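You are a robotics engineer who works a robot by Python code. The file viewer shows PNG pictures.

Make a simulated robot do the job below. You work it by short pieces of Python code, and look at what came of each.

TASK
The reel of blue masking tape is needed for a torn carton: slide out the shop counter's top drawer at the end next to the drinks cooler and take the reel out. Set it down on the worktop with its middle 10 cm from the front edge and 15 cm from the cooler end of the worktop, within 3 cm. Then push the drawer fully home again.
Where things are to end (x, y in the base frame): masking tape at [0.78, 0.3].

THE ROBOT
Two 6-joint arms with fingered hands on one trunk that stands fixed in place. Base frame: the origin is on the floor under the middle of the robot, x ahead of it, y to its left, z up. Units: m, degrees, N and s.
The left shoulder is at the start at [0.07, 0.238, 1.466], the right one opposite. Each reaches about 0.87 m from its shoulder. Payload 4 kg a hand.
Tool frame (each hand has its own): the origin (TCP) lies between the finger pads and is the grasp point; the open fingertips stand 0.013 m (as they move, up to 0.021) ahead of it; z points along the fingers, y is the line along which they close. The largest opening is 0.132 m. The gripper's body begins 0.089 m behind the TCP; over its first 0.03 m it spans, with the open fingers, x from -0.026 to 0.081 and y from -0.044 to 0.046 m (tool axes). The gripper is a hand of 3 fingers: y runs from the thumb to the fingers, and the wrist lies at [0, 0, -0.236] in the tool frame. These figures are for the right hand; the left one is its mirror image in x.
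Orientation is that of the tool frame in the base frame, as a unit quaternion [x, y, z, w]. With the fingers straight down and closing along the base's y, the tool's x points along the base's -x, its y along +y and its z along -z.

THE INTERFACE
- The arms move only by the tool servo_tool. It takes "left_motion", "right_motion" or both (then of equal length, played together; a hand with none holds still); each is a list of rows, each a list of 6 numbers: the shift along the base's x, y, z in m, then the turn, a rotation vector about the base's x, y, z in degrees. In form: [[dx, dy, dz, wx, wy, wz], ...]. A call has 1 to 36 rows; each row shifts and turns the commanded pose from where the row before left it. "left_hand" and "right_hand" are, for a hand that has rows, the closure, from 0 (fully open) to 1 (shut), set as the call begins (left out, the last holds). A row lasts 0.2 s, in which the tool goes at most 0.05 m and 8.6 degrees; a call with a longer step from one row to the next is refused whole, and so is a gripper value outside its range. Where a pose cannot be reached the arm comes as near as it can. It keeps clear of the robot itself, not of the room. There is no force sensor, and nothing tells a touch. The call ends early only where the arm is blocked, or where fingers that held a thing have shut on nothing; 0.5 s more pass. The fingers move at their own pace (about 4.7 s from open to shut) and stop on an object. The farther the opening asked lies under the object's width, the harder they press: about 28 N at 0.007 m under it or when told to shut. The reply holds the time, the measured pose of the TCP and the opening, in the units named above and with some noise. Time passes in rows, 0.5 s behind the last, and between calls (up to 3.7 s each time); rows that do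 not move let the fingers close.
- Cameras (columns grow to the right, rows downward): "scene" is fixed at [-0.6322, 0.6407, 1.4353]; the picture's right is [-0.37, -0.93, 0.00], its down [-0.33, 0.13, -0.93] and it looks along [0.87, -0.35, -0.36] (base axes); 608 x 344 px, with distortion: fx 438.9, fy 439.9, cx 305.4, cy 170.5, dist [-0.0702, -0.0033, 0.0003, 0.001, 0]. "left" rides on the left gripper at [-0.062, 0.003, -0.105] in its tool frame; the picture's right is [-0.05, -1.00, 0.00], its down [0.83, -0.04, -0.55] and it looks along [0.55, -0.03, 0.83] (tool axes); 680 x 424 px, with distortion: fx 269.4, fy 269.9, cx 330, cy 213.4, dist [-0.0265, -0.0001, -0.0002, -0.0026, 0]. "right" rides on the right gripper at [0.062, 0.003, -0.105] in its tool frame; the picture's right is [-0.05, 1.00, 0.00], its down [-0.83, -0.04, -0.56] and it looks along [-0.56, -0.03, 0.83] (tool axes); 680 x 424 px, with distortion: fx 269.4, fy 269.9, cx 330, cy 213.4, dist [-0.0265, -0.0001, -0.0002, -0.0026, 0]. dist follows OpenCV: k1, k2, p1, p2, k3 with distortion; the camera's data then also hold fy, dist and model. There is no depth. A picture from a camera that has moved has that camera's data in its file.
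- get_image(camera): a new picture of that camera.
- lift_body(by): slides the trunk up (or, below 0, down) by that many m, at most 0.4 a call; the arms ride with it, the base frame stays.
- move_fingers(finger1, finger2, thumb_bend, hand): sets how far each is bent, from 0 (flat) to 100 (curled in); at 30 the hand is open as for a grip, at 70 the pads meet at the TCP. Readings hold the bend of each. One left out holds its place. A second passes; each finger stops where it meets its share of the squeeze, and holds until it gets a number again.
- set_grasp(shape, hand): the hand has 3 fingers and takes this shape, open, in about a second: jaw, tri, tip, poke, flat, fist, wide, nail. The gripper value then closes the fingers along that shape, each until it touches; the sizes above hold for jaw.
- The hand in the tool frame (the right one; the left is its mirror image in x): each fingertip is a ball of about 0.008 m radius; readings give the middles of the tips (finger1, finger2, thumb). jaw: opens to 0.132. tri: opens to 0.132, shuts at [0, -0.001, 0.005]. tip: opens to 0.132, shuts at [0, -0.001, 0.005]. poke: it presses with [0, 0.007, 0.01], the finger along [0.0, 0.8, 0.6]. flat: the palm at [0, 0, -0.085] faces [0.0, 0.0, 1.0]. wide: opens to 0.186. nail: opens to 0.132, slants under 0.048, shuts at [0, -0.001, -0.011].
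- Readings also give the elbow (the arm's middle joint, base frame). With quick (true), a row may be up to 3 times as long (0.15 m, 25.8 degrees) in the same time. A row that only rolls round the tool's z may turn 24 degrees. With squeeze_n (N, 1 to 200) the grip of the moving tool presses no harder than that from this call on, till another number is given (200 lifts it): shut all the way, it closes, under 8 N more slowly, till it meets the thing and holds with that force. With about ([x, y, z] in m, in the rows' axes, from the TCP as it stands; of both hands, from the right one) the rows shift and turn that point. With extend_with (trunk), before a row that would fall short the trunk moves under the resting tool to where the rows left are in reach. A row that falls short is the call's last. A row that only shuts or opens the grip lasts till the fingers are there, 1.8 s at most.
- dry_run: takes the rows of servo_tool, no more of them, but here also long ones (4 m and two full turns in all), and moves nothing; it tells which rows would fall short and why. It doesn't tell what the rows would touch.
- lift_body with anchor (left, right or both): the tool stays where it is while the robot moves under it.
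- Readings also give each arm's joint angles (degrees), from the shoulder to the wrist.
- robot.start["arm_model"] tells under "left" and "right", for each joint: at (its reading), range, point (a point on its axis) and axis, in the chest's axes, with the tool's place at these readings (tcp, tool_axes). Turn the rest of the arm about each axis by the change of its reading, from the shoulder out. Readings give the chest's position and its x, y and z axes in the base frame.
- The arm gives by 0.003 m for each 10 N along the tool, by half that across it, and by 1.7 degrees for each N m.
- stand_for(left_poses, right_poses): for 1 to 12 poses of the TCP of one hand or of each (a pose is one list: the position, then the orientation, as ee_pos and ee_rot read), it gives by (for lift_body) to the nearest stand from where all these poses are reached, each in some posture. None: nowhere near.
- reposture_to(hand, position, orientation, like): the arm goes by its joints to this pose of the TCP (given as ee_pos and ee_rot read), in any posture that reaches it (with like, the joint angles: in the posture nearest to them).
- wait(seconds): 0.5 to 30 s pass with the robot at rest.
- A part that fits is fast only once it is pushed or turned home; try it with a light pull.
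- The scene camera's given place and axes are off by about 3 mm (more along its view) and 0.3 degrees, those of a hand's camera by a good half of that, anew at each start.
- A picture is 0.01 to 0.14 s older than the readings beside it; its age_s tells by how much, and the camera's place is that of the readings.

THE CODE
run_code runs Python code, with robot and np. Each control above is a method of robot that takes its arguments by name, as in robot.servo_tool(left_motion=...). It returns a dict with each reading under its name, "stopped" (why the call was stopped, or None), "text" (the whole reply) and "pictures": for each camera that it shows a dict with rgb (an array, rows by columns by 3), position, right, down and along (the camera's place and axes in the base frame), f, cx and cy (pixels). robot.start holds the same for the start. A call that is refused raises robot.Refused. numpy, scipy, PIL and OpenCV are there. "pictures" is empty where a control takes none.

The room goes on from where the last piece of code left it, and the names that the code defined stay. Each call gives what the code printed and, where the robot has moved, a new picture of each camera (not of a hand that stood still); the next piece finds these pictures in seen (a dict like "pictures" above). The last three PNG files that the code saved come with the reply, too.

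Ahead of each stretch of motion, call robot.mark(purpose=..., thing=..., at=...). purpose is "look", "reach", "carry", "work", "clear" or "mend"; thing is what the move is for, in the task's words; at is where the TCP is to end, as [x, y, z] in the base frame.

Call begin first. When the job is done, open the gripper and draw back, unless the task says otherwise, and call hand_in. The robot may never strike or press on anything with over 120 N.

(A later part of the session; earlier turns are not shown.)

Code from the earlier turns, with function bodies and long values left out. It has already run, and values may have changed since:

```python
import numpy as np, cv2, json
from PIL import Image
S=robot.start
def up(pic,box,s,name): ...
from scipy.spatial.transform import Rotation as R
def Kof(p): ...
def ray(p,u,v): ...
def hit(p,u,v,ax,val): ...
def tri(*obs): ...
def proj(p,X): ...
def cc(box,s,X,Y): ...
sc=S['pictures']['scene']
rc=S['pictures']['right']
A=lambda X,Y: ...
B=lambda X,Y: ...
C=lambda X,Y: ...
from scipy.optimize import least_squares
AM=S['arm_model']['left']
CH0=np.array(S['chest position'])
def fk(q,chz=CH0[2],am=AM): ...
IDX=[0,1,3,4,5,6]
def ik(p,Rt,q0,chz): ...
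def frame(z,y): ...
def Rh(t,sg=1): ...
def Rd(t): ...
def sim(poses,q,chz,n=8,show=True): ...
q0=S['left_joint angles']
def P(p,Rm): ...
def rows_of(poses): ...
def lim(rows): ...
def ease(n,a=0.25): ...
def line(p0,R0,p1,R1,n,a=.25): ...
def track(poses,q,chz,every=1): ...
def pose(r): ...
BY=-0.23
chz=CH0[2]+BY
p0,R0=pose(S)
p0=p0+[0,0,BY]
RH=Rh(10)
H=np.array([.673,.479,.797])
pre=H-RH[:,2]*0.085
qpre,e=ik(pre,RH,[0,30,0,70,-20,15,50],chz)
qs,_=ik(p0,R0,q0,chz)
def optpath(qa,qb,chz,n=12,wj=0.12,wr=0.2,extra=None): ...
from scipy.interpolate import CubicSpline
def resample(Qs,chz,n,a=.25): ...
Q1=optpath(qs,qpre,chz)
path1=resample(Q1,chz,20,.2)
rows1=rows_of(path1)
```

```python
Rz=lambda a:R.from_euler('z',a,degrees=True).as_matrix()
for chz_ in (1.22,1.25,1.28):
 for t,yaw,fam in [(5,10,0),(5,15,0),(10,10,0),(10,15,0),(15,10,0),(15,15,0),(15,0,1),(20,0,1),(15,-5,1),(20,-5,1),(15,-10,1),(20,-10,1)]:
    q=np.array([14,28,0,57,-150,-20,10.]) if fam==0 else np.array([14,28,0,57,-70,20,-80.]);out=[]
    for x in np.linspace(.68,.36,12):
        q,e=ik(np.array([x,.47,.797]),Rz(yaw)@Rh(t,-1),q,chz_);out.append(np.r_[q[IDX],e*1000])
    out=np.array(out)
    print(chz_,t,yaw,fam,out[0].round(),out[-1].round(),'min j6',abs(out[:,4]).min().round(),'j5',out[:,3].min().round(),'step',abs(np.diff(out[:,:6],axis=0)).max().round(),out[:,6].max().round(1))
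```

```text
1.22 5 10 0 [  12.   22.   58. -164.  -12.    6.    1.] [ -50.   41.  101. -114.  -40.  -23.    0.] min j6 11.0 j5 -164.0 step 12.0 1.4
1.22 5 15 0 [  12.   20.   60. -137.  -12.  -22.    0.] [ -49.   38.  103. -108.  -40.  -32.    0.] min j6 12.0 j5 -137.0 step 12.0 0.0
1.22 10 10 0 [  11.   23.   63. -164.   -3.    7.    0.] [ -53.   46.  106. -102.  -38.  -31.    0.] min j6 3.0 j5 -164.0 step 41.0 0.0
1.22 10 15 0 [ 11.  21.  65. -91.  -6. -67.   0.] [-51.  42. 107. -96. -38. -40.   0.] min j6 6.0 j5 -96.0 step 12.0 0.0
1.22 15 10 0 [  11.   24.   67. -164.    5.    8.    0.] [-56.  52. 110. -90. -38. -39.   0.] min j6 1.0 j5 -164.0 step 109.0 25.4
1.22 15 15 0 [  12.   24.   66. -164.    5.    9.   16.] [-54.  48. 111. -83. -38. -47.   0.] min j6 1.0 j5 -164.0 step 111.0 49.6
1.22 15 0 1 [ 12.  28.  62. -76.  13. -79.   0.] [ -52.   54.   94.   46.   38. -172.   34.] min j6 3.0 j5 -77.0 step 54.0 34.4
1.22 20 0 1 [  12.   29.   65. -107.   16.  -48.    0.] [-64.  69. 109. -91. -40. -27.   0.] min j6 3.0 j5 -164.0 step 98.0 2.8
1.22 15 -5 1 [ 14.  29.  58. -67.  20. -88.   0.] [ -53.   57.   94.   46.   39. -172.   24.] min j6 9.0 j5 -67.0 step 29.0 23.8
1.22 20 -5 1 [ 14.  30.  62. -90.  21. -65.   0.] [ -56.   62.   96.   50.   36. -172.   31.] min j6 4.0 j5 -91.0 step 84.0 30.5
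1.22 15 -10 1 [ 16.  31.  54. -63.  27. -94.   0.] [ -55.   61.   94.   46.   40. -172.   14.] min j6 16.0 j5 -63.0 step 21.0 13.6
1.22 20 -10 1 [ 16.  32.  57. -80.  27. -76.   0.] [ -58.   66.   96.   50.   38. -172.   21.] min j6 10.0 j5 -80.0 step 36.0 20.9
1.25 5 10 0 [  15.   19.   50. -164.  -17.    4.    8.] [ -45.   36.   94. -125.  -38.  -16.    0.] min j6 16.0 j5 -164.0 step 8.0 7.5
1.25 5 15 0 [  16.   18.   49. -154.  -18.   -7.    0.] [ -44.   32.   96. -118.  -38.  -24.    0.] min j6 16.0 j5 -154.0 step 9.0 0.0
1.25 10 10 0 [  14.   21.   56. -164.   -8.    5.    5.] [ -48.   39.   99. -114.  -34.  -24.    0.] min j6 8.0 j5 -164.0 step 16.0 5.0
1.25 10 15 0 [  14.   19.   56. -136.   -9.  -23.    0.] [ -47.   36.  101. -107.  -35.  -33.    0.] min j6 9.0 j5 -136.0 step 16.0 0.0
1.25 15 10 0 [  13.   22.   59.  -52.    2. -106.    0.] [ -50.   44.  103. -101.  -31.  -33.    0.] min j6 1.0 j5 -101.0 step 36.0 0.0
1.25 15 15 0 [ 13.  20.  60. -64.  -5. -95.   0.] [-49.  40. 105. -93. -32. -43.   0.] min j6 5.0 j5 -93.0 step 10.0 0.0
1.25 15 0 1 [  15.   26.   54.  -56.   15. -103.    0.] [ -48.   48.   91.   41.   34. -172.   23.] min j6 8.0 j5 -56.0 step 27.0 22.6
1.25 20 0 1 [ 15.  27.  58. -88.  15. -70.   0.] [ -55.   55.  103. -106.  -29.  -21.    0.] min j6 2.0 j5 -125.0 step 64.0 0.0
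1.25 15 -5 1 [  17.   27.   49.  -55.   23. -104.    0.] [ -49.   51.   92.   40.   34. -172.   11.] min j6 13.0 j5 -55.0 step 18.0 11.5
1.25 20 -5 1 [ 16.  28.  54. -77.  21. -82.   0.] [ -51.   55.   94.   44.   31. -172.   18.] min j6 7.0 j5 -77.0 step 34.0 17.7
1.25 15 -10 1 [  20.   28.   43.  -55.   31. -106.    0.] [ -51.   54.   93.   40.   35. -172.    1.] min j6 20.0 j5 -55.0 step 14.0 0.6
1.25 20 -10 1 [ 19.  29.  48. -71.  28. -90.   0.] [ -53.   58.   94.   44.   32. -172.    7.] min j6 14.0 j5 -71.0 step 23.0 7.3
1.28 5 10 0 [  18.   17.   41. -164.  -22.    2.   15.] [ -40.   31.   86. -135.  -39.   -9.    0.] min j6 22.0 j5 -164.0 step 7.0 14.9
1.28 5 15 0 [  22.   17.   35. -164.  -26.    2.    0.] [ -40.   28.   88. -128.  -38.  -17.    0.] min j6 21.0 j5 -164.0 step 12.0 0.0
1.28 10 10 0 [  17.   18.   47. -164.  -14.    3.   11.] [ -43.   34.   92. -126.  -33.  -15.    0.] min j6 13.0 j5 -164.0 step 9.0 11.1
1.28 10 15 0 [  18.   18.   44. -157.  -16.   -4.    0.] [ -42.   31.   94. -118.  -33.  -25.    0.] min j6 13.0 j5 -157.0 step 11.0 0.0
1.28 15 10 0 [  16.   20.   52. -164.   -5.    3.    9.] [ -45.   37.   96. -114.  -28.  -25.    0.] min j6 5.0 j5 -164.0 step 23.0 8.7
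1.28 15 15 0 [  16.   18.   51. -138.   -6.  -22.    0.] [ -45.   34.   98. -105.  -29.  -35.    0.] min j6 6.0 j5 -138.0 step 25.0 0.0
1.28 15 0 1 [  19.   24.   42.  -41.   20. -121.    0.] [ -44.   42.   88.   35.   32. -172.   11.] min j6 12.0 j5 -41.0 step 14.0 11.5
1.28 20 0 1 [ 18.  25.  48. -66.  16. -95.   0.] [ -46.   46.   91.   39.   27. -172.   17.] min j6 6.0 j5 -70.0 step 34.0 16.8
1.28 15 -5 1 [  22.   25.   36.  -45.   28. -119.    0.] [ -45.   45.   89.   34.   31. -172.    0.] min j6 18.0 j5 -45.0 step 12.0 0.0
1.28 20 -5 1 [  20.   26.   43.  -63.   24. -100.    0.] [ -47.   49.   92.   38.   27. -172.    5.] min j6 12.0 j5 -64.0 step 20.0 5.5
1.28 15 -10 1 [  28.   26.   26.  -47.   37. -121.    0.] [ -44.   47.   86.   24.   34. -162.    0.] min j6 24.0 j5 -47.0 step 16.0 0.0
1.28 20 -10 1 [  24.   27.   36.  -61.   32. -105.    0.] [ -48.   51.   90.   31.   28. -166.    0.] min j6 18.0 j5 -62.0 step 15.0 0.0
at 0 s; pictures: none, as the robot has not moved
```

```python
robot.mark(purpose='reach',thing="top drawer's handle",at=[.68,.479,.797])
r=robot.lift_body(by=BY);print(r['text'])
chz=r['chest position'][2];p0,R0=pose(r)
qs,_=ik(p0,R0,r['left_joint angles'],chz)
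RH=Rh(8);pre=H-RH[:,2]*0.075
qpre,e=ik(pre,RH,[0,30,0,70,-20,15,50],chz)
Q1=optpath(qs,qpre,chz,wj=0.08)
path1=resample(Q1,chz,34,.12);rows1=rows_of(path1);print(lim(rows1))
track(path1,qs,chz,4)
d=robot.dry_run(left_motion=rows1);print(d['text'])
assert 'every row is in reach' in d['text'] and lim(rows1)[2]<8.6 and max(p[0][0] for p in path1)<.605
r=robot.servo_tool(left_motion=rows1,left_hand=0.62);print(r['text'])
```

```text
clock: 3.4
left_ee_pos: [0.3296, 0.3527, 0.9056]
left_ee_rot: [0.0, 1.0, -0.001, -0.001]
left_grip_width: 0.1319
left_shape: jaw
left_bend: [30.0, 30.0, 30.0]
left_fingertips: [[-0.0119, 0.0745, 0.0054], [0.012, 0.0744, 0.005], [0.0002, -0.0742, 0.003]]
left_joint angles: [-15.6, 79.7, 0.0, 135.4, -108.2, 86.2, -45.4]
left_elbow: [0.0835, 0.5552, 1.1745]
right_ee_pos: [0.5446, -0.2374, 0.802]
right_ee_rot: [0.0, 1.0, -0.001, -0.001]
right_grip_width: 0.1319
right_shape: jaw
right_bend: [30.0, 30.0, 30.0]
right_fingertips: [[0.0116, 0.0739, 0.005], [-0.0128, 0.0737, 0.0053], [-0.0002, -0.0744, 0.0039]]
right_joint angles: [25.6, 0.0, 0.0, 84.2, -0.1, -109.8, -90.0]
right_elbow: [0.237, -0.2366, 0.9577]
trunk travel left (down, up): [-0.682, 0.258]
chest position: [0.0026, 0.0012, 1.2371]
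chest axes: [[1.0, 0.0, -0.0018], [0.0, 1.0, -0.0009], [0.0018, 0.0009, 1.0]]
(34, np.float64(0.0127), np.float64(8.49))
0 [0.33  0.353 0.906] z [-0. -0. -1.] [ -13.   73.  135. -111.   92.  -48.] 0.0 elbow [0.08 0.54 1.14]
4 [0.344 0.357 0.9  ] z [-0.07 -0.16 -0.99] [ -10.   71.  125. -101.   91.  -44.] 0.0 elbow [0.08 0.54 1.13]
8 [0.375 0.366 0.891] z [-0.1  -0.49 -0.87] [ -6.  67. 106. -84.  88. -35.] 0.0 elbow [0.09 0.53 1.11]
12 [0.408 0.377 0.882] z [ 0.04 -0.75 -0.66] [ -5.  62.  89. -69.  85. -25.] 0.0 elbow [0.09 0.52 1.08]
16 [0.443 0.391 0.872] z [ 0.29 -0.86 -0.42] [ -6.  56.  76. -55.  79. -14.] 0.0 elbow [0.08 0.51 1.06]
20 [0.48  0.408 0.859] z [ 0.57 -0.8  -0.2 ] [ -7.  50.  68. -41.  69.  -0.] 0.0 elbow [0.08 0.49 1.03]
24 [0.52  0.429 0.844] z [ 0.81 -0.59 -0.07] [ -8.  44.  67. -29.  55.  14.] 0.0 elbow [0.07 0.46 1.01]
28 [0.56  0.454 0.826] z [ 0.95 -0.29 -0.04] [ -7.  38.  69. -18.  37.  28.] 0.0 elbow [0.07 0.44 0.98]
32 [0.594 0.476 0.81 ] z [ 0.99 -0.03 -0.12] [ -4.  33.  71. -10.  18.  40.] 0.0 elbow [0.08 0.41 0.97]
34 [0.599 0.479 0.807] z [ 0.99  0.   -0.14] [-4. 32. 72. -9. 15. 41.] 0.0 elbow [0.08 0.41 0.97]
every row is in reach
left fingertips at the last pose, as now bent (base frame): [[0.612, 0.468, 0.881], [0.612, 0.492, 0.881], [0.59, 0.48, 0.733]]
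clock: 11.2
left_ee_pos: [0.5963, 0.479, 0.8088]
left_ee_rot: [0.535, 0.533, 0.463, 0.464]
left_grip_width: 0.0506
left_shape: jaw
left_bend: [55.0, 55.0, 55.0]
left_fingertips: [[-0.0114, 0.0342, 0.0055], [0.0122, 0.0331, 0.0054], [-0.0007, -0.0341, 0.0047]]
left_joint angles: [-4.8, 33.3, 0.0, 73.2, -7.1, 14.5, 40.0]
left_elbow: [0.0788, 0.415, 0.9682]
right_ee_pos: [0.545, -0.2373, 0.8004]
right_ee_rot: [0.0, 1.0, -0.001, -0.001]
right_grip_width: 0.1319
right_shape: jaw
right_bend: [30.0, 30.0, 30.0]
right_fingertips: [[0.0116, 0.0739, 0.005], [-0.0128, 0.0737, 0.0053], [-0.0002, -0.0744, 0.0039]]
right_joint angles: [25.6, -0.1, 0.0, 84.1, -0.1, -109.7, -90.0]
right_elbow: [0.2372, -0.2358, 0.9589]
left joints allow a turn about the tool's z of: [210.0, -130.0]
trunk travel left (down, up): [-0.682, 0.258]
chest position: [0.003, 0.001, 1.237]
chest axes: [[1.0, 0.0, -0.0022], [0.0, 1.0, -0.0008], [0.0022, 0.0008, 1.0]]
at 11 s; pictures: scene, right, left
```

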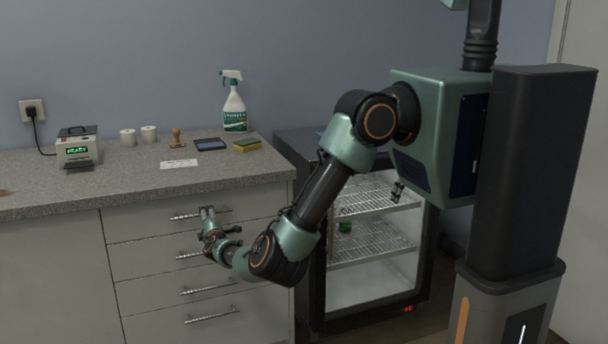

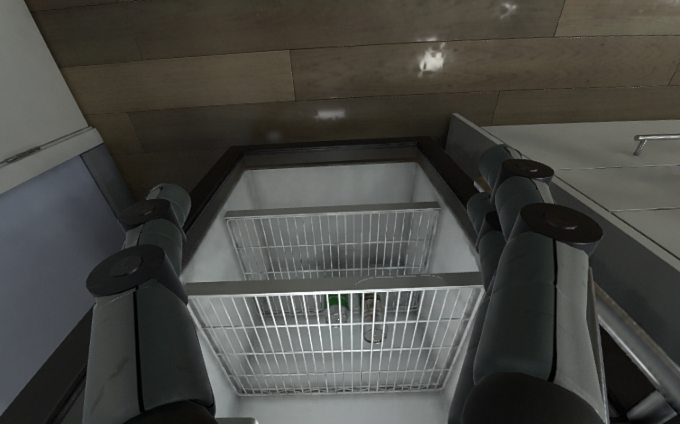

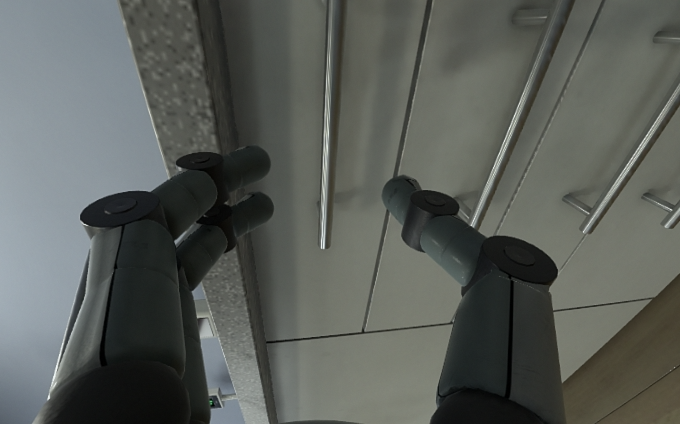

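```python
lc=seen['left'];L1=lc
def overlay(p,pts,name,s=2,box=None):
    im=cv2.resize(np.ascontiguousarray(p['rgb']),None,fx=s,fy=s,interpolation=cv2.INTER_CUBIC)
    if len(pts):
        for u,v in proj(p,pts): cv2.circle(im,(int(round((u+.5)*s-.5)),int(round((v+.5)*s-.5))),2,(255,0,0),-1)
    if box: im=im[box[1]*s:box[3]*s,box[0]*s:box[2]*s]
    Image.fromarray(im).save(name)
pts=[[.673,y,z] for y in np.linspace(.379,.579,11) for z in (.797,.654,.513)]+[[.707,y,.728] for y in np.linspace(.3,.784,15)]+[[.677,y,z] for y in np.linspace(.3,.9,15) for z in (.87,.908)]+[[.707,y,z] for y in (.399,.559) for z in (.797,.654,.513)]
overlay(lc,pts,'a.png',3)
print(tri((sc,*B(542,657)),(lc,324.5,248.5)))
print(tri((sc,*A(541,882)),(lc,585,232),(rc,*C(1106,239))))
print(tri((sc,*B(160,808)),(lc,363,332)))
for u,v in [(324.5,248),(331,100),(336,5)]: print(hit(lc,u,v,0,.673))
```

```text
(array([0.6793, 0.5797, 0.7968]), [0.0016, 0.0016])
(array([0.6732, 0.5777, 0.5145]), [0.0024, 0.0045, 0.0029])
(array([0.7192, 0.7841, 0.7256]), [0.0014, 0.0014])
[0.673      0.57249789 0.7993073 ]
[0.673      0.44985721 0.79981963]
[0.673      0.40116902 0.79946254]
at 11 s; pictures: none, as the robot has not moved
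```

View /workdir/runs/start0/a.png

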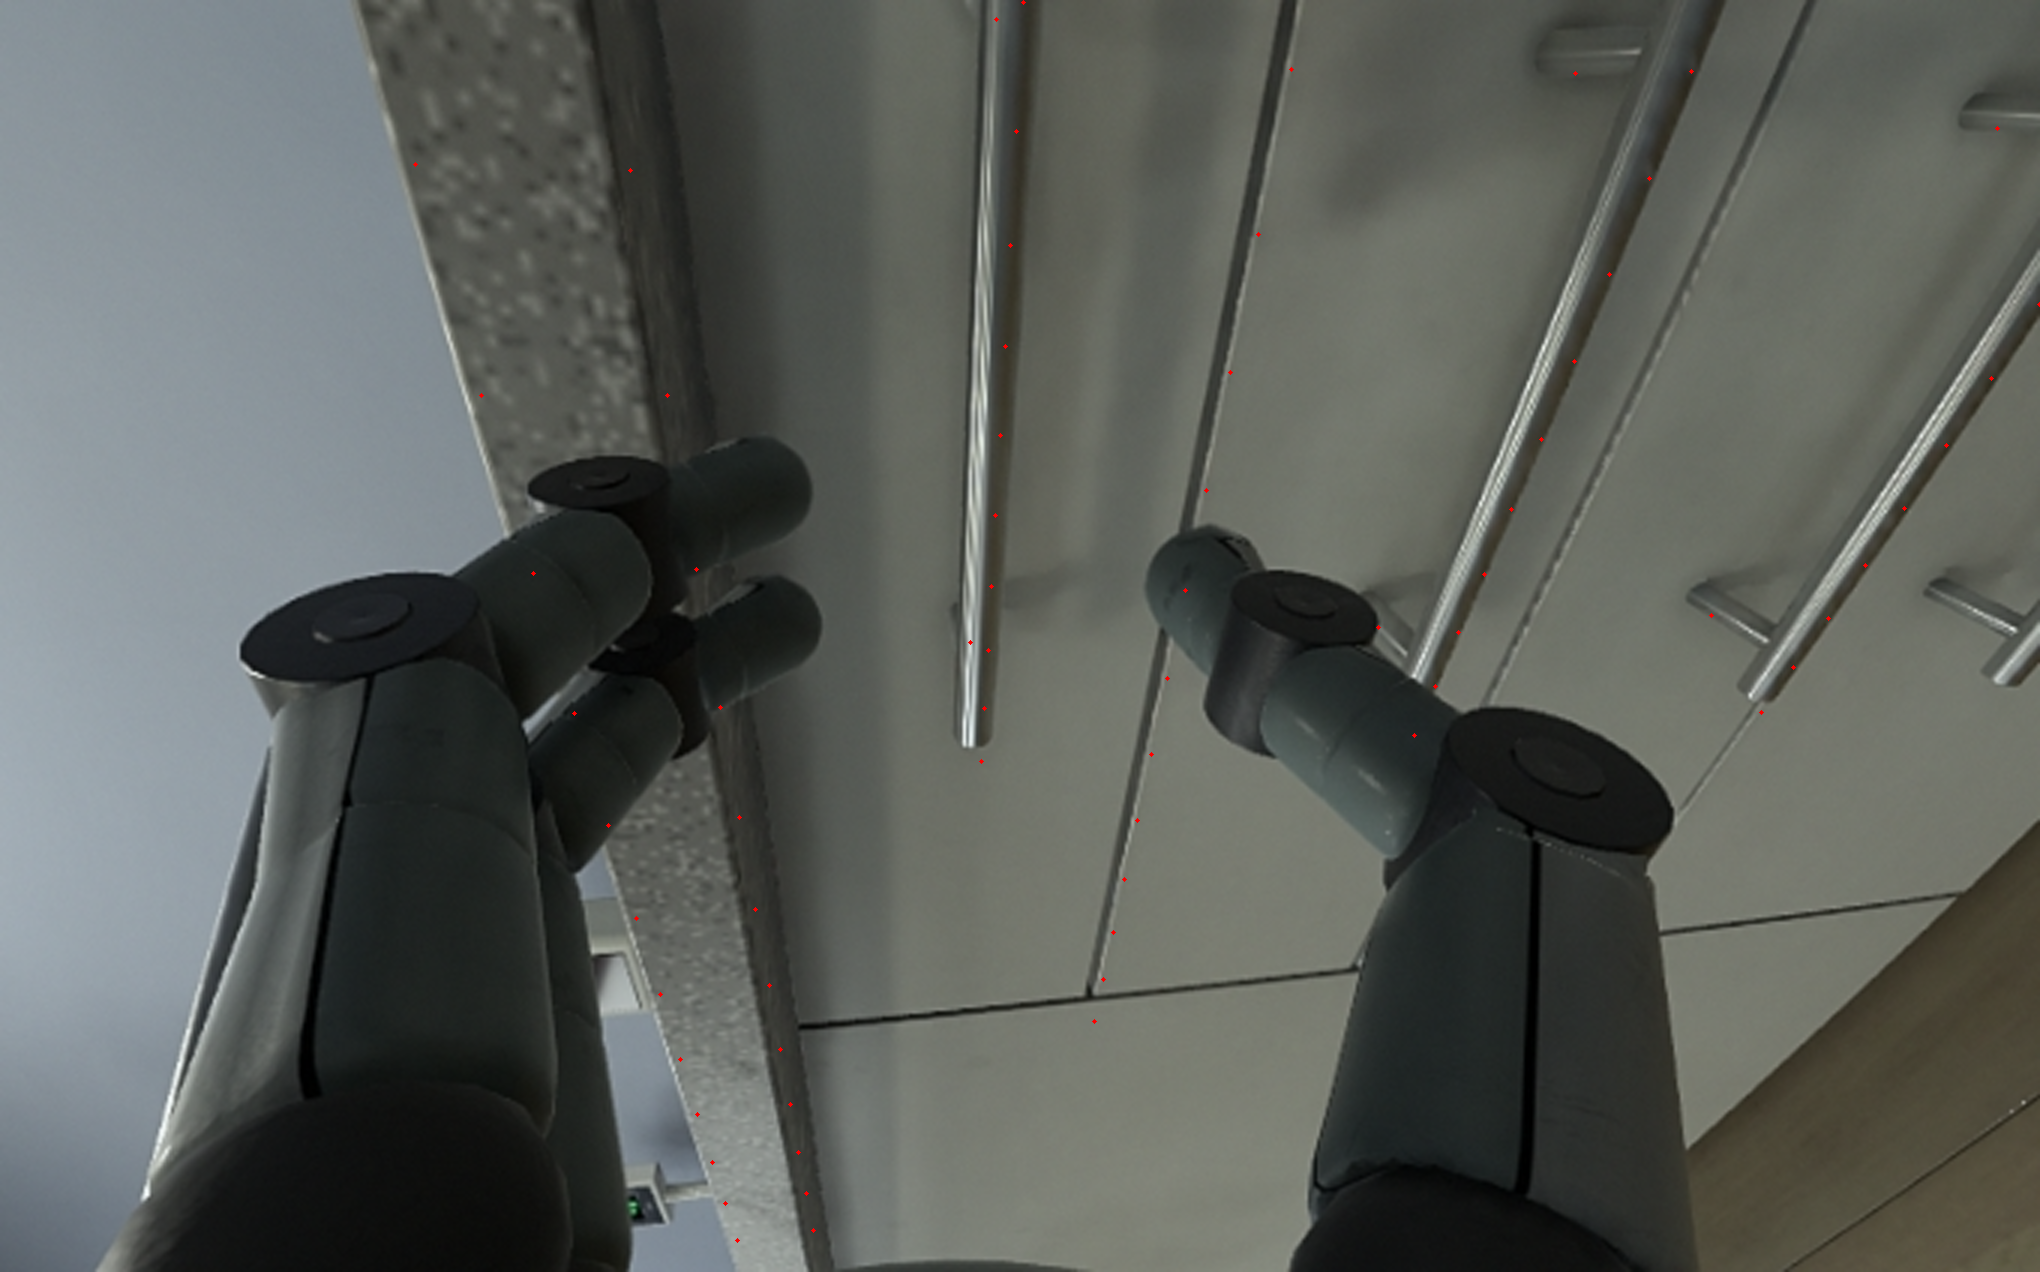

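```python
g=robot.get_image(camera='left');print(g['text'][:400]);lc2=g['pictures']['left']
print({k:v for k,v in lc2.items() if k!='rgb'});print({k:v for k,v in lc.items() if k!='rgb'})
overlay(lc2,pts,'ov2.png',3)
D=lambda X,Y:cc((0,0),3,X,Y)
# small bundle fit: model of the counter + a small turn for each camera
def model(m):
    xb,xf,yc,hl,hp,z1,dz,z4,yl,yr,zg,xw,zw0,zw1,yw=m
    return dict(h1l=[xb,yc+hl,z1],h1r=[xb,yc-hl,z1],h2r=[xb,yc-hl,z1-dz],h3l=[xb,yc+hl,z1-2*dz],h3r=[xb,yc-hl,z1-2*dz],h4l=[xb,yc+hl,z4],h4r=[xb,yc-hl,z4],
      p2r=[xf,yc-hp,z1-dz],p3r=[xf,yc-hp,z1-2*dz],p3l=[xf,yc+hp,z1-2*dz],p4l=[xf,yc+hp,z4],g1l=[xf,yl,zg],g2l=[xf,yl,zg-dz],g1r=[xf,yr,zg],cb=[xw,yw,zw0],ct=[xw,yw,zw1])
obs={0:dict(h1l=B(542,657),h1r=B(916,600),h2r=B(931,826),h3l=A(541,882),h3r=A(714,846),h4l=A(554,968),h4r=A(719,931),p2r=B(884,800),p3r=B(899,1007),g1l=B(160,808),g2l=B(203,1037),g1r=B(1243,625),cb=B(1296,412),ct=B(1296,353)),
1:dict(h2r=C(1010,337),h3l=C(1103,239),h3r=C(779,249),h4l=C(920,187),h4r=C(633,198),p2r=C(1010,405),p3r=C(783,308),p3l=C(1030,299),g1r=C(676,495),cb=C(1003,612)),
2:dict(h1l=D(973,738),h3l=D(1757,690),h4l=D(2000,677),p2r=D(1555,52),p3r=D(1975,112),p3l=D(1700,594),p4l=D(1937,589),g1l=D(1090,996),g2l=D(1357,969))}
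cams=[sc,rc,lc]
def adj(p,w):
    q=dict(p);Rm=R.from_rotvec(w[:3]).as_matrix()
    for k in('right','down','along'):q[k]=Rm@p[k]
    q['position']=p['position']+w[3:];return q
def f(x):
    M=model(x[:15]);r=[]
    for i in range(3):
        w=x[15+6*i:21+6*i];c=adj(cams[i],w)
        for k,uv in obs[i].items(): r+=list((proj(c,M[k])[0]-uv)/.7)
        r+=list(w[:3]/np.radians(.3))+list(w[3:]/(.003 if i==0 else .002))
    return np.array(r)
s=least_squares(f,np.r_[.673,.707,.479,.1,.08,.797,.142,.39,.784,.175,.728,.677,.87,.908,.151,np.zeros(18)])
print(dict(zip('xb,xf,yc,hl,hp,z1,dz,z4,yl,yr,zg,xw,zw0,zw1,yw'.split(','),s.x[:15].round(4).tolist())),np.sqrt((s.fun**2).mean()))
for i in range(3): print(np.degrees(s.x[15+6*i:18+6*i]).round(2),s.x[18+6*i:21+6*i].round(4))
WS=s.x[15:21].copy()
```

```text
taken
{'position': array([0.4939, 0.416 , 0.8273]), 'right': array([-0.1385, -0.0494, -0.9892]), 'down': array([-0.5523,  0.8329,  0.0357]), 'along': array([ 0.8221,  0.5511, -0.1426]), 'f': 269.4, 'cx': 330.0, 'cy': 213.4, 'fy': 269.9, 'dist': array([-0.0265, -0.0001, -0.0002, -0.0026,  0.    ]), 'model': 'radial', 'age_s': 0.031}
{'position': array([0.4939, 0.416 , 0.8273]), 'right': array([-0.1385, -0.0494, -0.9892]), 'down': array([-0.5523,  0.8329,  0.0357]), 'along': array([ 0.8221,  0.5511, -0.1426]), 'f': 269.4, 'cx': 330.0, 'cy': 213.4, 'fy': 269.9, 'dist': array([-0.0265, -0.0001, -0.0002, -0.0026,  0.    ]), 'model': 'radial', 'age_s': 0.031}
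{'xb': 0.6799, 'xf': 0.7168, 'yc': 0.4747, 'hl': 0.1007, 'hp': 0.0803, 'z1': 0.7976, 'dz': 0.1443, 'z4': 0.3856, 'yl': 0.7799, 'yr': 0.1687, 'zg': 0.7267, 'xw': 0.6788, 'zw0': 0.874, 'zw1': 0.9105, 'yw': 0.1481} 0.5143231453378801
[-0.13 -0.06 -0.04] [ 0.0001 -0.0009  0.0007]
[-0.29 -0.31 -0.34] [-0.      0.0001  0.0001]
[-0.11  0.04 -0.01] [-0.      0.0003 -0.0004]
at 11 s; pictures: none, as the robot has not moved
```

```python
p,Rm=pose(r)
G=np.array([.688,.476,.797])
robot.mark(purpose='reach',thing="top drawer's handle",at=G.tolist())
rows=rows_of(line(p,Rm,G,RH,6,.35));print(lim(rows))
r=robot.servo_tool(left_motion=rows)
def st(r): print({k:r[k] for k in ('stopped','clock','left_ee_pos','left_ee_rot','left_grip_width','left_bend','left_fingertips','left_joint angles','chest position')})
st(r)
assert r['stopped'] is None and np.linalg.norm(pose(r)[0]-G)<.005
r=robot.servo_tool(left_motion=[[0]*6],left_hand=1.0);st(r)
```

```text
(6, np.float64(0.0237), np.float64(0.05))
{'stopped': None, 'clock': 12.7, 'left_ee_pos': [0.6872, 0.4775, 0.7949], 'left_ee_rot': [0.535, 0.533, 0.463, 0.464], 'left_grip_width': 0.0506, 'left_bend': [55.0, 55.0, 55.0], 'left_fingertips': [[-0.0114, 0.0342, 0.0055], [0.0122, 0.0331, 0.0054], [-0.0007, -0.0341, 0.0047]], 'left_joint angles': [17.7, 25.5, 0.0, 46.9, -29.2, 22.7, 50.4], 'chest position': [0.0032, 0.0011, 1.2362]}
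{'stopped': None, 'clock': 15.0, 'left_ee_pos': [0.6884, 0.4778, 0.7948], 'left_ee_rot': [0.535, 0.533, 0.463, 0.464], 'left_grip_width': 0.0002, 'left_bend': [72.0, 72.0, 70.0], 'left_fingertips': [[-0.0119, 0.005, 0.0042], [0.0115, 0.005, 0.0048], [0.0, -0.0071, 0.0041]], 'left_joint angles': [17.8, 25.4, 0.0, 46.8, -29.3, 22.6, 50.4], 'chest position': [0.0036, 0.0014, 1.2362]}
at 15 s; pictures: scene, left
```

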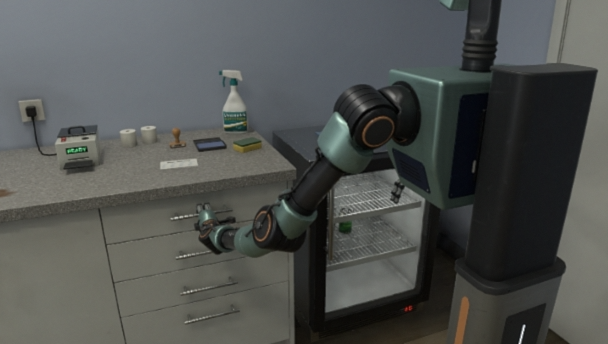

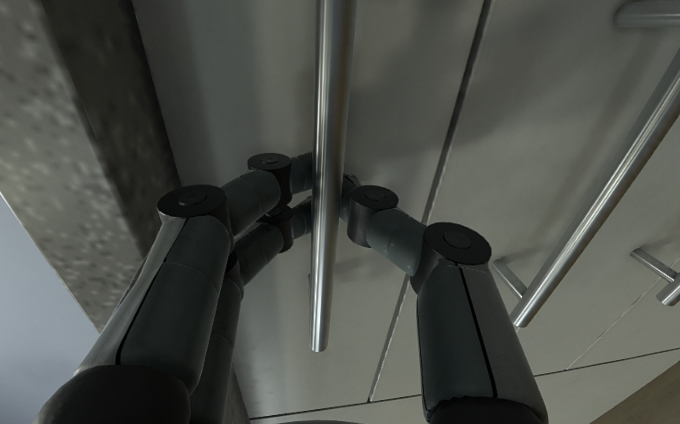

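```python
Lclosed=seen['left'];Pclosed=pose(r)[0]
robot.mark(purpose='work',thing='top drawer',at=[.388,.477,.796])
rows=rows_of(line(G,RH,G+[-.30,0,0],RH,18,.25));print(lim(rows))
print(robot.dry_run(left_motion=rows)['text'])
r=robot.servo_tool(left_motion=rows);st(r)
```

```text
(18, np.float64(0.0221), np.float64(0.0))
every row is in reach
left fingertips at the last pose, as now bent (base frame): [[0.393, 0.465, 0.801], [0.393, 0.489, 0.801], [0.392, 0.477, 0.789]]
{'stopped': None, 'clock': 19.0, 'left_ee_pos': [0.3896, 0.4771, 0.7926], 'left_ee_rot': [0.535, 0.533, 0.463, 0.464], 'left_grip_width': 0.0002, 'left_bend': [73.0, 73.0, 72.0], 'left_fingertips': [[-0.0118, 0.0011, 0.0031], [0.0121, 0.0016, 0.0034], [0.0001, -0.0038, 0.0012]], 'left_joint angles': [-44.6, 45.7, 0.0, 93.1, 48.7, 34.5, -3.9], 'chest position': [0.0028, 0.0022, 1.2364]}
at 19 s; pictures: scene, left
```

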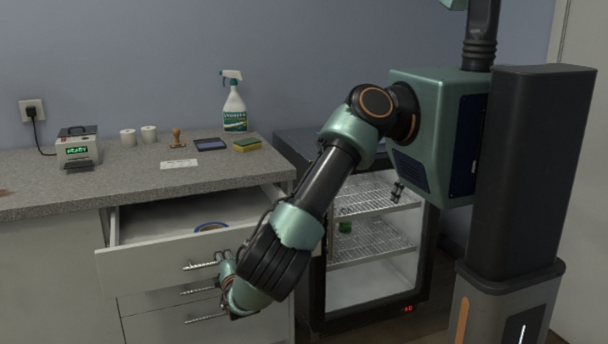

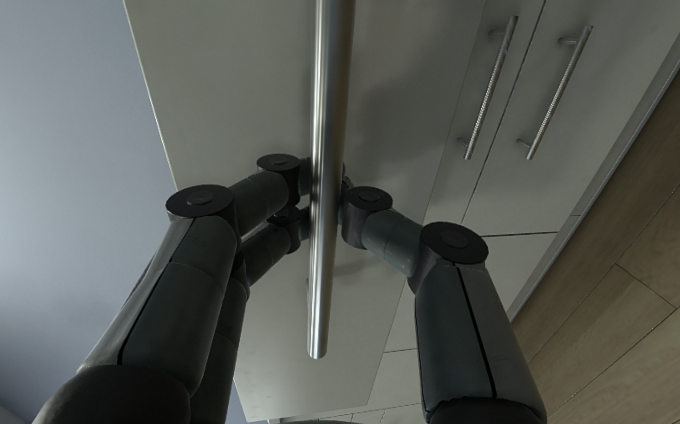

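```python
ims=[robot.get_image(camera='scene')['pictures']['scene'] for _ in range(4)]
s2=adj(ims[0],WS);s2['rgb']=np.mean([i['rgb'] for i in ims],0).astype(np.uint8)
up(s2,(85,170,305,305),7,'dr1.png');up(s2,(180,210,240,245),20,'dr2.png')
```

```text
at 19 s; pictures: dr1.png, dr2.png
```

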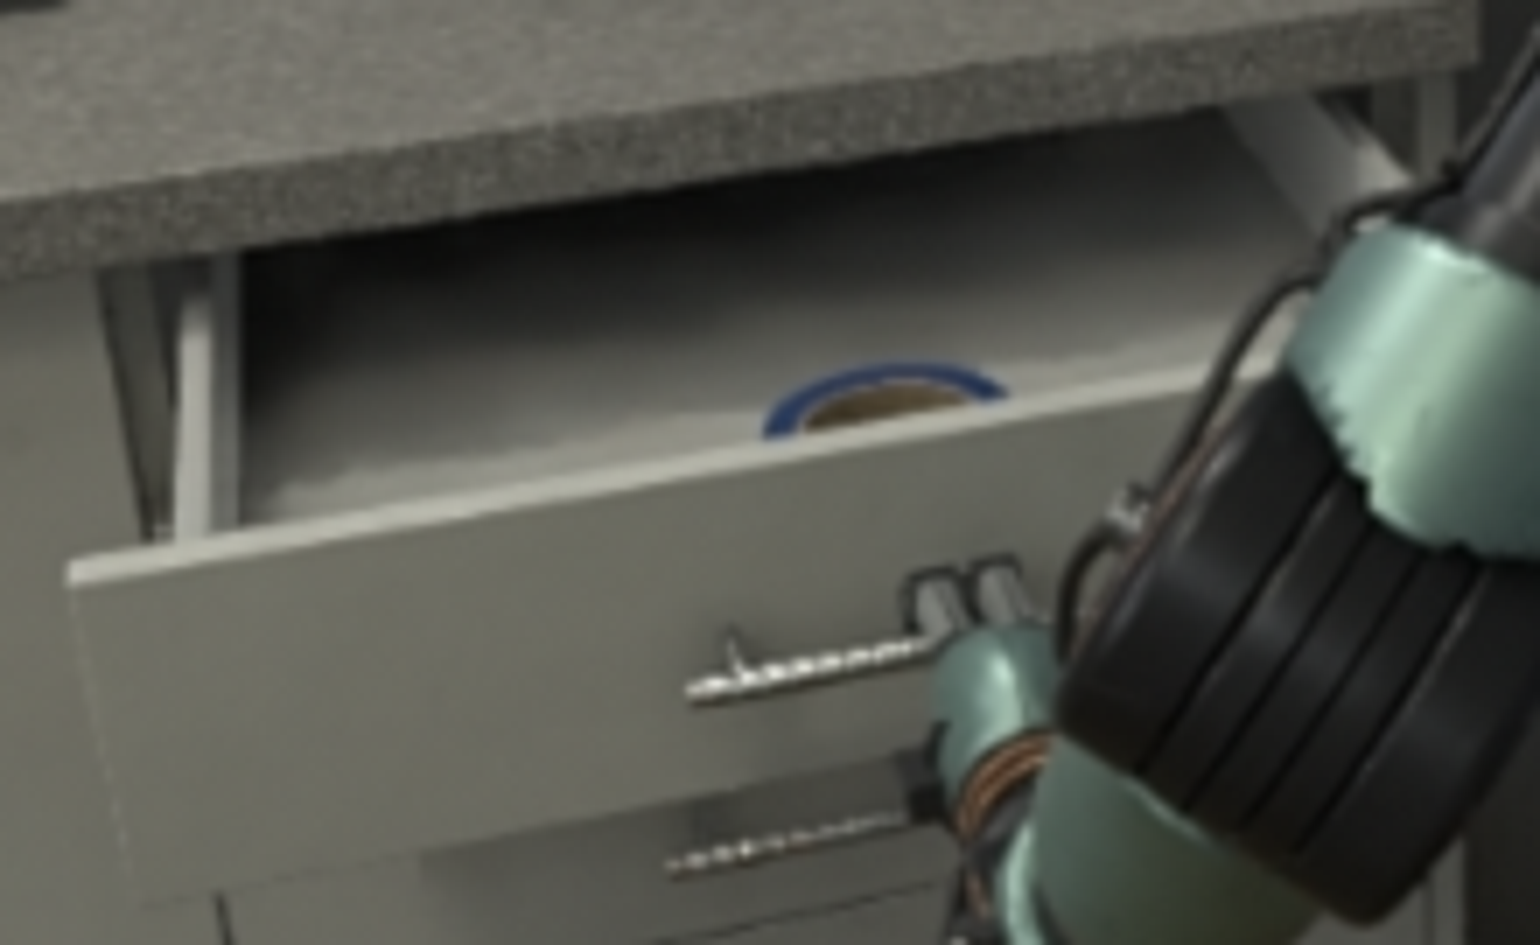

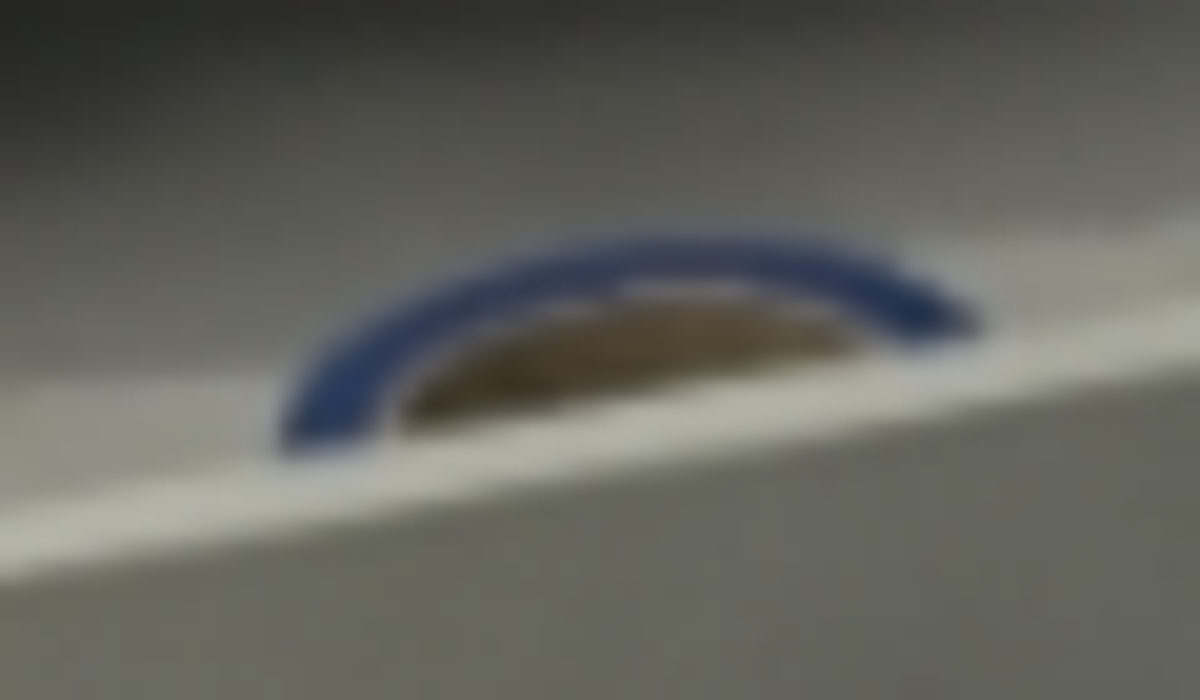

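```python
E=lambda X,Y:cc((180,210),20,X,Y);F7=lambda X,Y:cc((85,170),7,X,Y)
outer_s=[E(*a) for a in [(277,440),(300,380),(380,312),(480,265),(600,235),(720,227),(830,240),(920,275),(982,322)]]
inner_s=[E(*a) for a in [(398,420),(450,362),(540,320),(680,295),(790,305),(870,342)]]
def circ(P_):
    P_=np.array(P_)[:,:2];a=np.linalg.lstsq(np.c_[2*P_,np.ones(len(P_))],(P_**2).sum(1),rcond=None)[0]
    rr=np.sqrt(a[2]+a[0]**2+a[1]**2);return a[:2].round(4),round(rr,4),round(np.std(np.linalg.norm(P_-a[:2],axis=1)),4)
for z in (.765,.78,.795,.81): print(z,circ([hit(s2,*u,2,z) for u in outer_s]),circ([hit(s2,*u,2,z) for u in inner_s]))
print('front top left',hit(s2,*F7(68,585),1,.778),hit(s2,*F7(68,585),0,.42),'inner',hit(s2,*F7(70,562),2,.87))
print('bar end',hit(s2,*F7(686,695),2,.7976))
print('side top',hit(s2,*F7(212,500),1,.735),'floor left',hit(s2,*F7(240,500),2,.75),hit(s2,*F7(240,500),2,.77),'floor right',hit(s2,*F7(1300,215),2,.75),hit(s2,*F7(1300,215),2,.77))
```

```text
0.765 (array([0.6258, 0.4557]), np.float64(0.0563), np.float64(0.0007)) (array([0.6187, 0.4558]), np.float64(0.0395), np.float64(0.0003))
0.78 (array([0.5977, 0.4598]), np.float64(0.055), np.float64(0.0007)) (array([0.5908, 0.4599]), np.float64(0.0386), np.float64(0.0003))
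0.795 (array([0.5696, 0.464 ]), np.float64(0.0538), np.float64(0.0007)) (array([0.5628, 0.464 ]), np.float64(0.0377), np.float64(0.0003))
0.81 (array([0.5415, 0.4681]), np.float64(0.0525), np.float64(0.0007)) (array([0.5349, 0.4681]), np.float64(0.0368), np.float64(0.0003))
front top left [0.39945859 0.778      0.87564656] [0.42       0.78075101 0.86448908] inner [0.42638941 0.77941467 0.87      ]
bar end [0.37789456 0.57562923 0.7976    ]
side top [0.50021172 0.735      0.84658741] floor left [0.68130811 0.73865597 0.75      ] [0.64301403 0.73577508 0.77      ] floor right [0.79810942 0.20504783 0.75      ] [0.75640991 0.2177247  0.77      ]
at 19 s; pictures: none, as the robot has not moved
```

```python
HP=np.array([[sx*.012,sy*.075,.006] for sx in(-1,1) for sy in(-1,1)]+[[0,sy*.035,.006] for sy in (-1,1)]+[[0,sy*.07,-.04] for sy in(-1,1)]+[[-.075,0,-.095],[.02,0,-.1],[0,.04,-.11],[0,-.04,-.11]])
def boxd(Pw,lo,hi):
    d=np.maximum(np.array(lo)-Pw,Pw-np.array(hi));return np.linalg.norm(np.maximum(d,0),axis=1)+np.minimum(d.max(1),0)
BOX=[([.414,.168,.4],[.434,.78,.872]),([.371,.37,.4],[.42,.58,.804]),([.679,.148,.3],[1.3,2,.91])]
def clear(p,Rm,hp=None):
    Pw=p+(HP if hp is None else hp)@Rm.T;return np.min([boxd(Pw,*b) for b in BOX],0)-.01
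def ex(p,Rm,pts): return 2*np.maximum(0,.028-clear(p,Rm))
pc=G+[-.30,0,0];back=pc+[-.062,0,.006]
qb,e=ik(back,RH,r['left_joint angles'],chz);print(qb,e)
RT=Rd(27);above=np.array([.565,.461,.915])
qa,e=ik(above,RT,[10,40,0,100,40,-60,115],chz);print(qa,e)
Q2=optpath(qb,qa,chz,n=14,wj=.15,extra=ex)
path2=resample(Q2,chz,26,.15)
track(path2,qb,chz,2)
print([round(clear(*a).min(),3) for a in path2])
rows2=[[0]*6]*4+rows_of(line(pc,RH,back,RH,4,.3))+rows_of(path2);print(lim(rows2))
print(robot.dry_run(left_motion=rows2+[[.215,-.16,.02,0,0,0]])['text'])
```

```text
[-56.3433828   49.16850463   0.          96.68047799  54.20351859
  44.07870155  -7.2084122 ] 3.323102382244766e-08
[ 14.73981711  46.90623532   0.          98.28890566  45.97532109
 -83.57032804  96.10024301] 9.28210306291099e-15
0 [0.326 0.476 0.803] z [ 0.99  0.   -0.14] [-56.  49.  97.  54.  44.  -7.] 0.0 elbow [-0.09  0.48  1.1 ]
2 [0.34  0.477 0.806] z [ 0.99  0.01 -0.13] [-54.  49.  97.  55.  43.  -5.] 0.0 elbow [-0.08  0.48  1.09]
4 [0.328 0.475 0.805] z [ 0.99  0.02 -0.15] [-57.  49.  98.  57.  43.   3.] 0.0 elbow [-0.09  0.48  1.1 ]
6 [0.409 0.481 0.827] z [ 1.    0.05 -0.09] [-44.  48.  97.  60.  35.  12.] 0.0 elbow [-0.06  0.48  1.06]
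8 [0.487 0.488 0.867] z [ 1.    0.07 -0.02] [-32.  47.  96.  64.  28.  20.] 0.0 elbow [-0.02  0.47  1.04]
10 [0.492 0.486 0.87 ] z [ 1.    0.04 -0.05] [-32.  50.  97.  65.  26.  31.] 0.0 elbow [-0.02  0.48  1.05]
12 [0.516 0.479 0.88 ] z [ 0.98 -0.07 -0.16] [-31.  57.  98.  66.  17.  43.] 0.0 elbow [0.01 0.51 1.07]
14 [0.556 0.476 0.894] z [ 0.94 -0.13 -0.33] [-23.  61.  98.  64.  -1.  56.] 0.0 elbow [0.04 0.52 1.09]
16 [0.569 0.473 0.889] z [ 0.87 -0.12 -0.47] [-16.  61.  99.  60. -17.  66.] 0.0 elbow [0.06 0.52 1.08]
18 [0.576 0.471 0.891] z [ 0.79 -0.1  -0.61] [ -9.  59. 100.  56. -34.  75.] 0.0 elbow [0.07 0.51 1.07]
20 [0.576 0.468 0.897] z [ 0.69 -0.06 -0.72] [ -1.  56. 100.  53. -51.  83.] 0.0 elbow [0.1  0.5  1.06]
22 [0.572 0.465 0.905] z [ 0.58 -0.02 -0.81] [  7.  52. 100.  50. -67.  90.] 0.0 elbow [0.12 0.49 1.04]
24 [0.567 0.462 0.912] z [ 0.49 -0.   -0.87] [ 13.  48.  99.  47. -80.  95.] 0.0 elbow [0.15 0.48 1.04]
26 [0.565 0.461 0.915] z [ 0.45  0.   -0.89] [ 15.  47.  98.  46. -84.  96.] 0.0 elbow [0.15 0.47 1.03]
[np.float64(0.034), np.float64(0.029), np.float64(0.02), np.float64(0.021), np.float64(0.032), np.float64(0.019), np.float64(-0.02), np.float64(-0.012), np.float64(0.005), np.float64(0.008), np.float64(0.007), np.float64(0.006), np.float64(-0.002), np.float64(0.019), np.float64(0.03), np.float64(0.038), np.float64(0.051), np.float64(0.062), np.float64(0.06), np.float64(0.06), np.float64(0.063), np.float64(0.068), np.float64(0.074), np.float64(0.081), np.float64(0.086), np.float64(0.09), np.float64(0.091)]
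(34, np.float64(0.0714), np.float64(7.42))
left hand would fall short: row 23, 24, 25, 26, 27, 28, 29, 30, 31, 32, 33, 34, 35 (row 23: the arm can't take that pose from this posture; short by 0.01 m and 6.0 degrees; another posture of the arm reaches the last pose; with extend_with the robot looks for a place from which the rows are in reach)
left fingertips at the last pose, as now bent (base frame): [[0.793, 0.302, 0.937], [0.771, 0.302, 0.926], [0.782, 0.297, 0.932]]
at 19 s; pictures: scene
```

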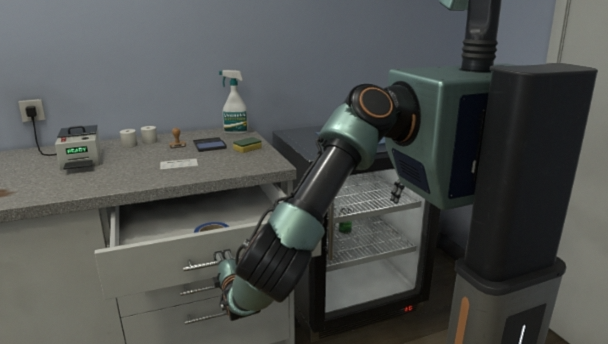

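```python
a,b,_=fk(r['left_joint angles'],chz);print(a-pose(r)[0],np.degrees(R.from_matrix(b@pose(r)[1].T).as_rotvec()))
from scipy.interpolate import PchipInterpolator
def jpath(qs_,n,a=.15,w=0.25):
    qs_=np.array(qs_);d=np.r_[0,np.cumsum(np.linalg.norm(np.diff(qs_,axis=0),axis=1))]
    cs=CubicSpline(d/d[-1],qs_,bc_type='natural');ss=np.linspace(0,1,300);ps=[fk(cs(s),chz)[:2] for s in ss]
    rr=np.array(rows_of(ps));L=np.r_[0,np.cumsum(np.hypot(np.linalg.norm(rr[:,:3],axis=1),w*np.radians(np.linalg.norm(rr[:,3:],axis=1))))]
    return [fk(cs(np.interp(s*L[-1],L,ss)),chz)[:2] for s in ease(n,a)]
def ikw(p,w,qi):
    def f(x): return fk([x[0],x[1],0,x[2],*w],chz)[0]-p
    s=least_squares(f,[qi[0],qi[1],qi[3]]);return np.array([s.x[0],s.x[1],0,s.x[2],*w])
for j5 in (45,30,15,0):
    w1=ikw(np.array([.335,.43,.885]),[(54+j5)/2,15,22],qb)
    w2=ikw(np.array([.42,.41,.94]),[j5,-35,62],w1)
    path2=jpath([qb,w1,w2,qa],26)
    rows2=[[0]*6]*4+rows_of(line(pc,RH,back,RH,4,.3))+rows_of(path2);print(j5,lim(rows2),min(clear(*a).min() for a in path2))
    if j5 in(45,15): track(path2,qb,chz,2)
    print(robot.dry_run(left_motion=rows2+[[.215,-.16,.02,0,0,0]])['text'])
```

```text
[-0.00176329 -0.00017627  0.00416591] [ 0.13191161 -0.21203139  0.04873254]
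45 (34, np.float64(0.0449), np.float64(12.77)) -0.019934767695677195
0 [0.326 0.476 0.803] z [ 0.99  0.   -0.14] [-56.  49.  97.  54.  44.  -7.] 0.0 elbow [-0.09  0.48  1.1 ]
2 [0.34  0.464 0.801] z [ 0.98 -0.06 -0.19] [-56.  52.  98.  53.  40.  -3.] 0.0 elbow [-0.08  0.49  1.1 ]
4 [0.377 0.425 0.798] z [ 0.9  -0.25 -0.36] [-54.  62. 103.  51.  26.  11.] 0.0 elbow [-0.04  0.52  1.13]
6 [0.408 0.372 0.809] z [ 0.67 -0.42 -0.62] [-52.  82. 111.  48.   7.  29.] 0.0 elbow [0.05 0.56 1.19]
8 [0.418 0.342 0.834] z [ 0.41 -0.31 -0.86] [-49. 108. 120.  46. -11.  45.] 0.0 elbow [0.17 0.54 1.28]
10 [0.44  0.363 0.883] z [ 0.36  0.02 -0.93] [-43. 129. 127.  45. -29.  58.] 0.0 elbow [0.23 0.49 1.36]
12 [0.482 0.409 0.947] z [ 0.47  0.26 -0.84] [-36. 133. 128.  45. -42.  67.] 0.0 elbow [0.22 0.47 1.4 ]
14 [0.512 0.46  1.004] z [ 0.55  0.39 -0.74] [-28. 126. 126.  45. -51.  73.] 0.0 elbow [0.18 0.5  1.39]
16 [0.524 0.515 1.042] z [ 0.56  0.47 -0.68] [-20. 114. 122.  45. -59.  79.] 0.0 elbow [0.14 0.53 1.35]
18 [0.521 0.562 1.045] z [ 0.53  0.49 -0.69] [-11.  98. 116.  45. -66.  84.] 0.0 elbow [0.11 0.56 1.28]
20 [0.521 0.574 1.007] z [ 0.49  0.41 -0.77] [ -1.  80. 110.  45. -73.  89.] 0.0 elbow [0.1  0.55 1.18]
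22 [0.537 0.536 0.954] z [ 0.47  0.23 -0.85] [  7.  63. 104.  46. -79.  93.] 0.0 elbow [0.12 0.52 1.1 ]
24 [0.557 0.482 0.923] z [ 0.46  0.06 -0.89] [ 13.  51. 100.  46. -82.  95.] 0.0 elbow [0.14 0.49 1.05]
26 [0.565 0.461 0.915] z [ 0.45  0.   -0.89] [ 15.  47.  98.  46. -84.  96.] 0.0 elbow [0.15 0.47 1.03]
left hand would fall short: row 15, 16, 17, 18, 19, 20, 21, 22, 23, 24, 25, 26, 27, 28, 29, 30, 31, 32, 33, 34, 35 (row 15: the arm can't take that pose from this posture; short by 0.024 m and 12.0 degrees; another posture of the arm reaches the last pose; with extend_with the robot looks for a place from which the rows are in reach)
left fingertips at the last pose, as now bent (base frame): [[0.793, 0.302, 0.937], [0.771, 0.302, 0.926], [0.782, 0.297, 0.932]]
30 (34, np.float64(0.0409), np.float64(11.92)) -0.02534645325134826
left hand would fall short: row 15, 16, 17, 18, 19, 20, 21, 22, 23, 24, 25, 26, 27, 28, 29, 30, 31, 32, 33, 34, 35 (row 15: the arm can't take that pose from this posture; short by 0.024 m and 11.0 degrees; another posture of the arm reaches the last pose; with extend_with the robot looks for a place from which the rows are in reach)
left fingertips at the last pose, as now bent (base frame): [[0.793, 0.303, 0.937], [0.771, 0.303, 0.926], [0.781, 0.298, 0.933]]
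15 (34, np.float64(0.0378), np.float64(11.36)) -0.02926428055761065
0 [0.326 0.476 0.803] z [ 0.99  0.   -0.14] [-56.  49.  97.  54.  44.  -7.] 0.0 elbow [-0.09  0.48  1.1 ]
2 [0.338 0.466 0.803] z [ 0.98 -0.07 -0.17] [-56.  52.  97.  52.  41.  -4.] 0.0 elbow [-0.08  0.49  1.1 ]
4 [0.37  0.434 0.802] z [ 0.91 -0.28 -0.31] [-55.  62. 100.  45.  31.   6.] 0.0 elbow [-0.04  0.52  1.13]
6 [0.399 0.394 0.801] z [ 0.72 -0.43 -0.55] [-53.  77. 106.  34.  15.  22.] 0.0 elbow [0.03 0.55 1.17]
8 [0.424 0.361 0.823] z [ 0.55 -0.32 -0.77] [-49.  95. 118.  22.  -9.  42.] 0.0 elbow [0.11 0.56 1.23]
10 [0.465 0.375 0.88 ] z [ 0.62 -0.07 -0.78] [-42. 104. 127.  15. -31.  59.] 0.0 elbow [0.14 0.55 1.27]
12 [0.5   0.415 0.929] z [ 0.71  0.12 -0.7 ] [-35. 102. 128.  15. -43.  68.] 0.0 elbow [0.13 0.55 1.28]
14 [0.52  0.465 0.966] z [ 0.73  0.28 -0.62] [-28.  97. 126.  18. -52.  74.] 0.0 elbow [0.11 0.56 1.26]
16 [0.526 0.514 0.988] z [ 0.69  0.41 -0.6 ] [-21.  90. 122.  22. -59.  81.] 0.0 elbow [0.1  0.56 1.23]
18 [0.525 0.55  0.986] z [ 0.61  0.46 -0.64] [-11.  80. 117.  28. -67.  85.] 0.0 elbow [0.09 0.55 1.18]
20 [0.527 0.555 0.962] z [ 0.53  0.4  -0.75] [ -2.  68. 111.  34. -73.  89.] 0.0 elbow [0.1  0.54 1.12]
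22 [0.541 0.522 0.932] z [ 0.48  0.23 -0.85] [  7.  57. 104.  40. -79.  93.] 0.0 elbow [0.12 0.51 1.07]
24 [0.559 0.478 0.918] z [ 0.46  0.06 -0.89] [ 13.  49. 100.  45. -82.  95.] 0.0 elbow [0.15 0.48 1.04]
26 [0.565 0.461 0.915] z [ 0.45  0.   -0.89] [ 15.  47.  98.  46. -84.  96.] 0.0 elbow [0.15 0.47 1.03]
left hand would fall short: row 15, 16, 17, 18, 19, 20, 21, 22, 23, 24, 25, 26, 27, 28, 29, 30, 31, 32, 33, 34, 35 (row 15: the arm can't take that pose from this posture; short by 0.016 m and 7.0 degrees; another posture of the arm reaches the last pose; with extend_with the robot looks for a place from which the rows are in reach)
left fingertips at the last pose, as now bent (base frame): [[0.793, 0.303, 0.937], [0.771, 0.303, 0.926], [0.782, 0.298, 0.933]]
0 (34, np.float64(0.0358), np.float64(11.1)) -0.03208690134599928
left hand would fall short: row 16, 17, 18, 19, 20, 21, 22, 23, 24, 25, 26, 27, 28, 29, 30, 31, 32, 33, 34, 35 (row 16: the arm can't take that pose from this posture; short by 0.026 m and 10.0 degrees; another posture of the arm reaches the last pose; with extend_with the robot looks for a place from which the rows are in reach)
left fingertips at the last pose, as now bent (base frame): [[0.793, 0.303, 0.937], [0.771, 0.303, 0.926], [0.782, 0.298, 0.932]]
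at 19 s; pictures: scene
```

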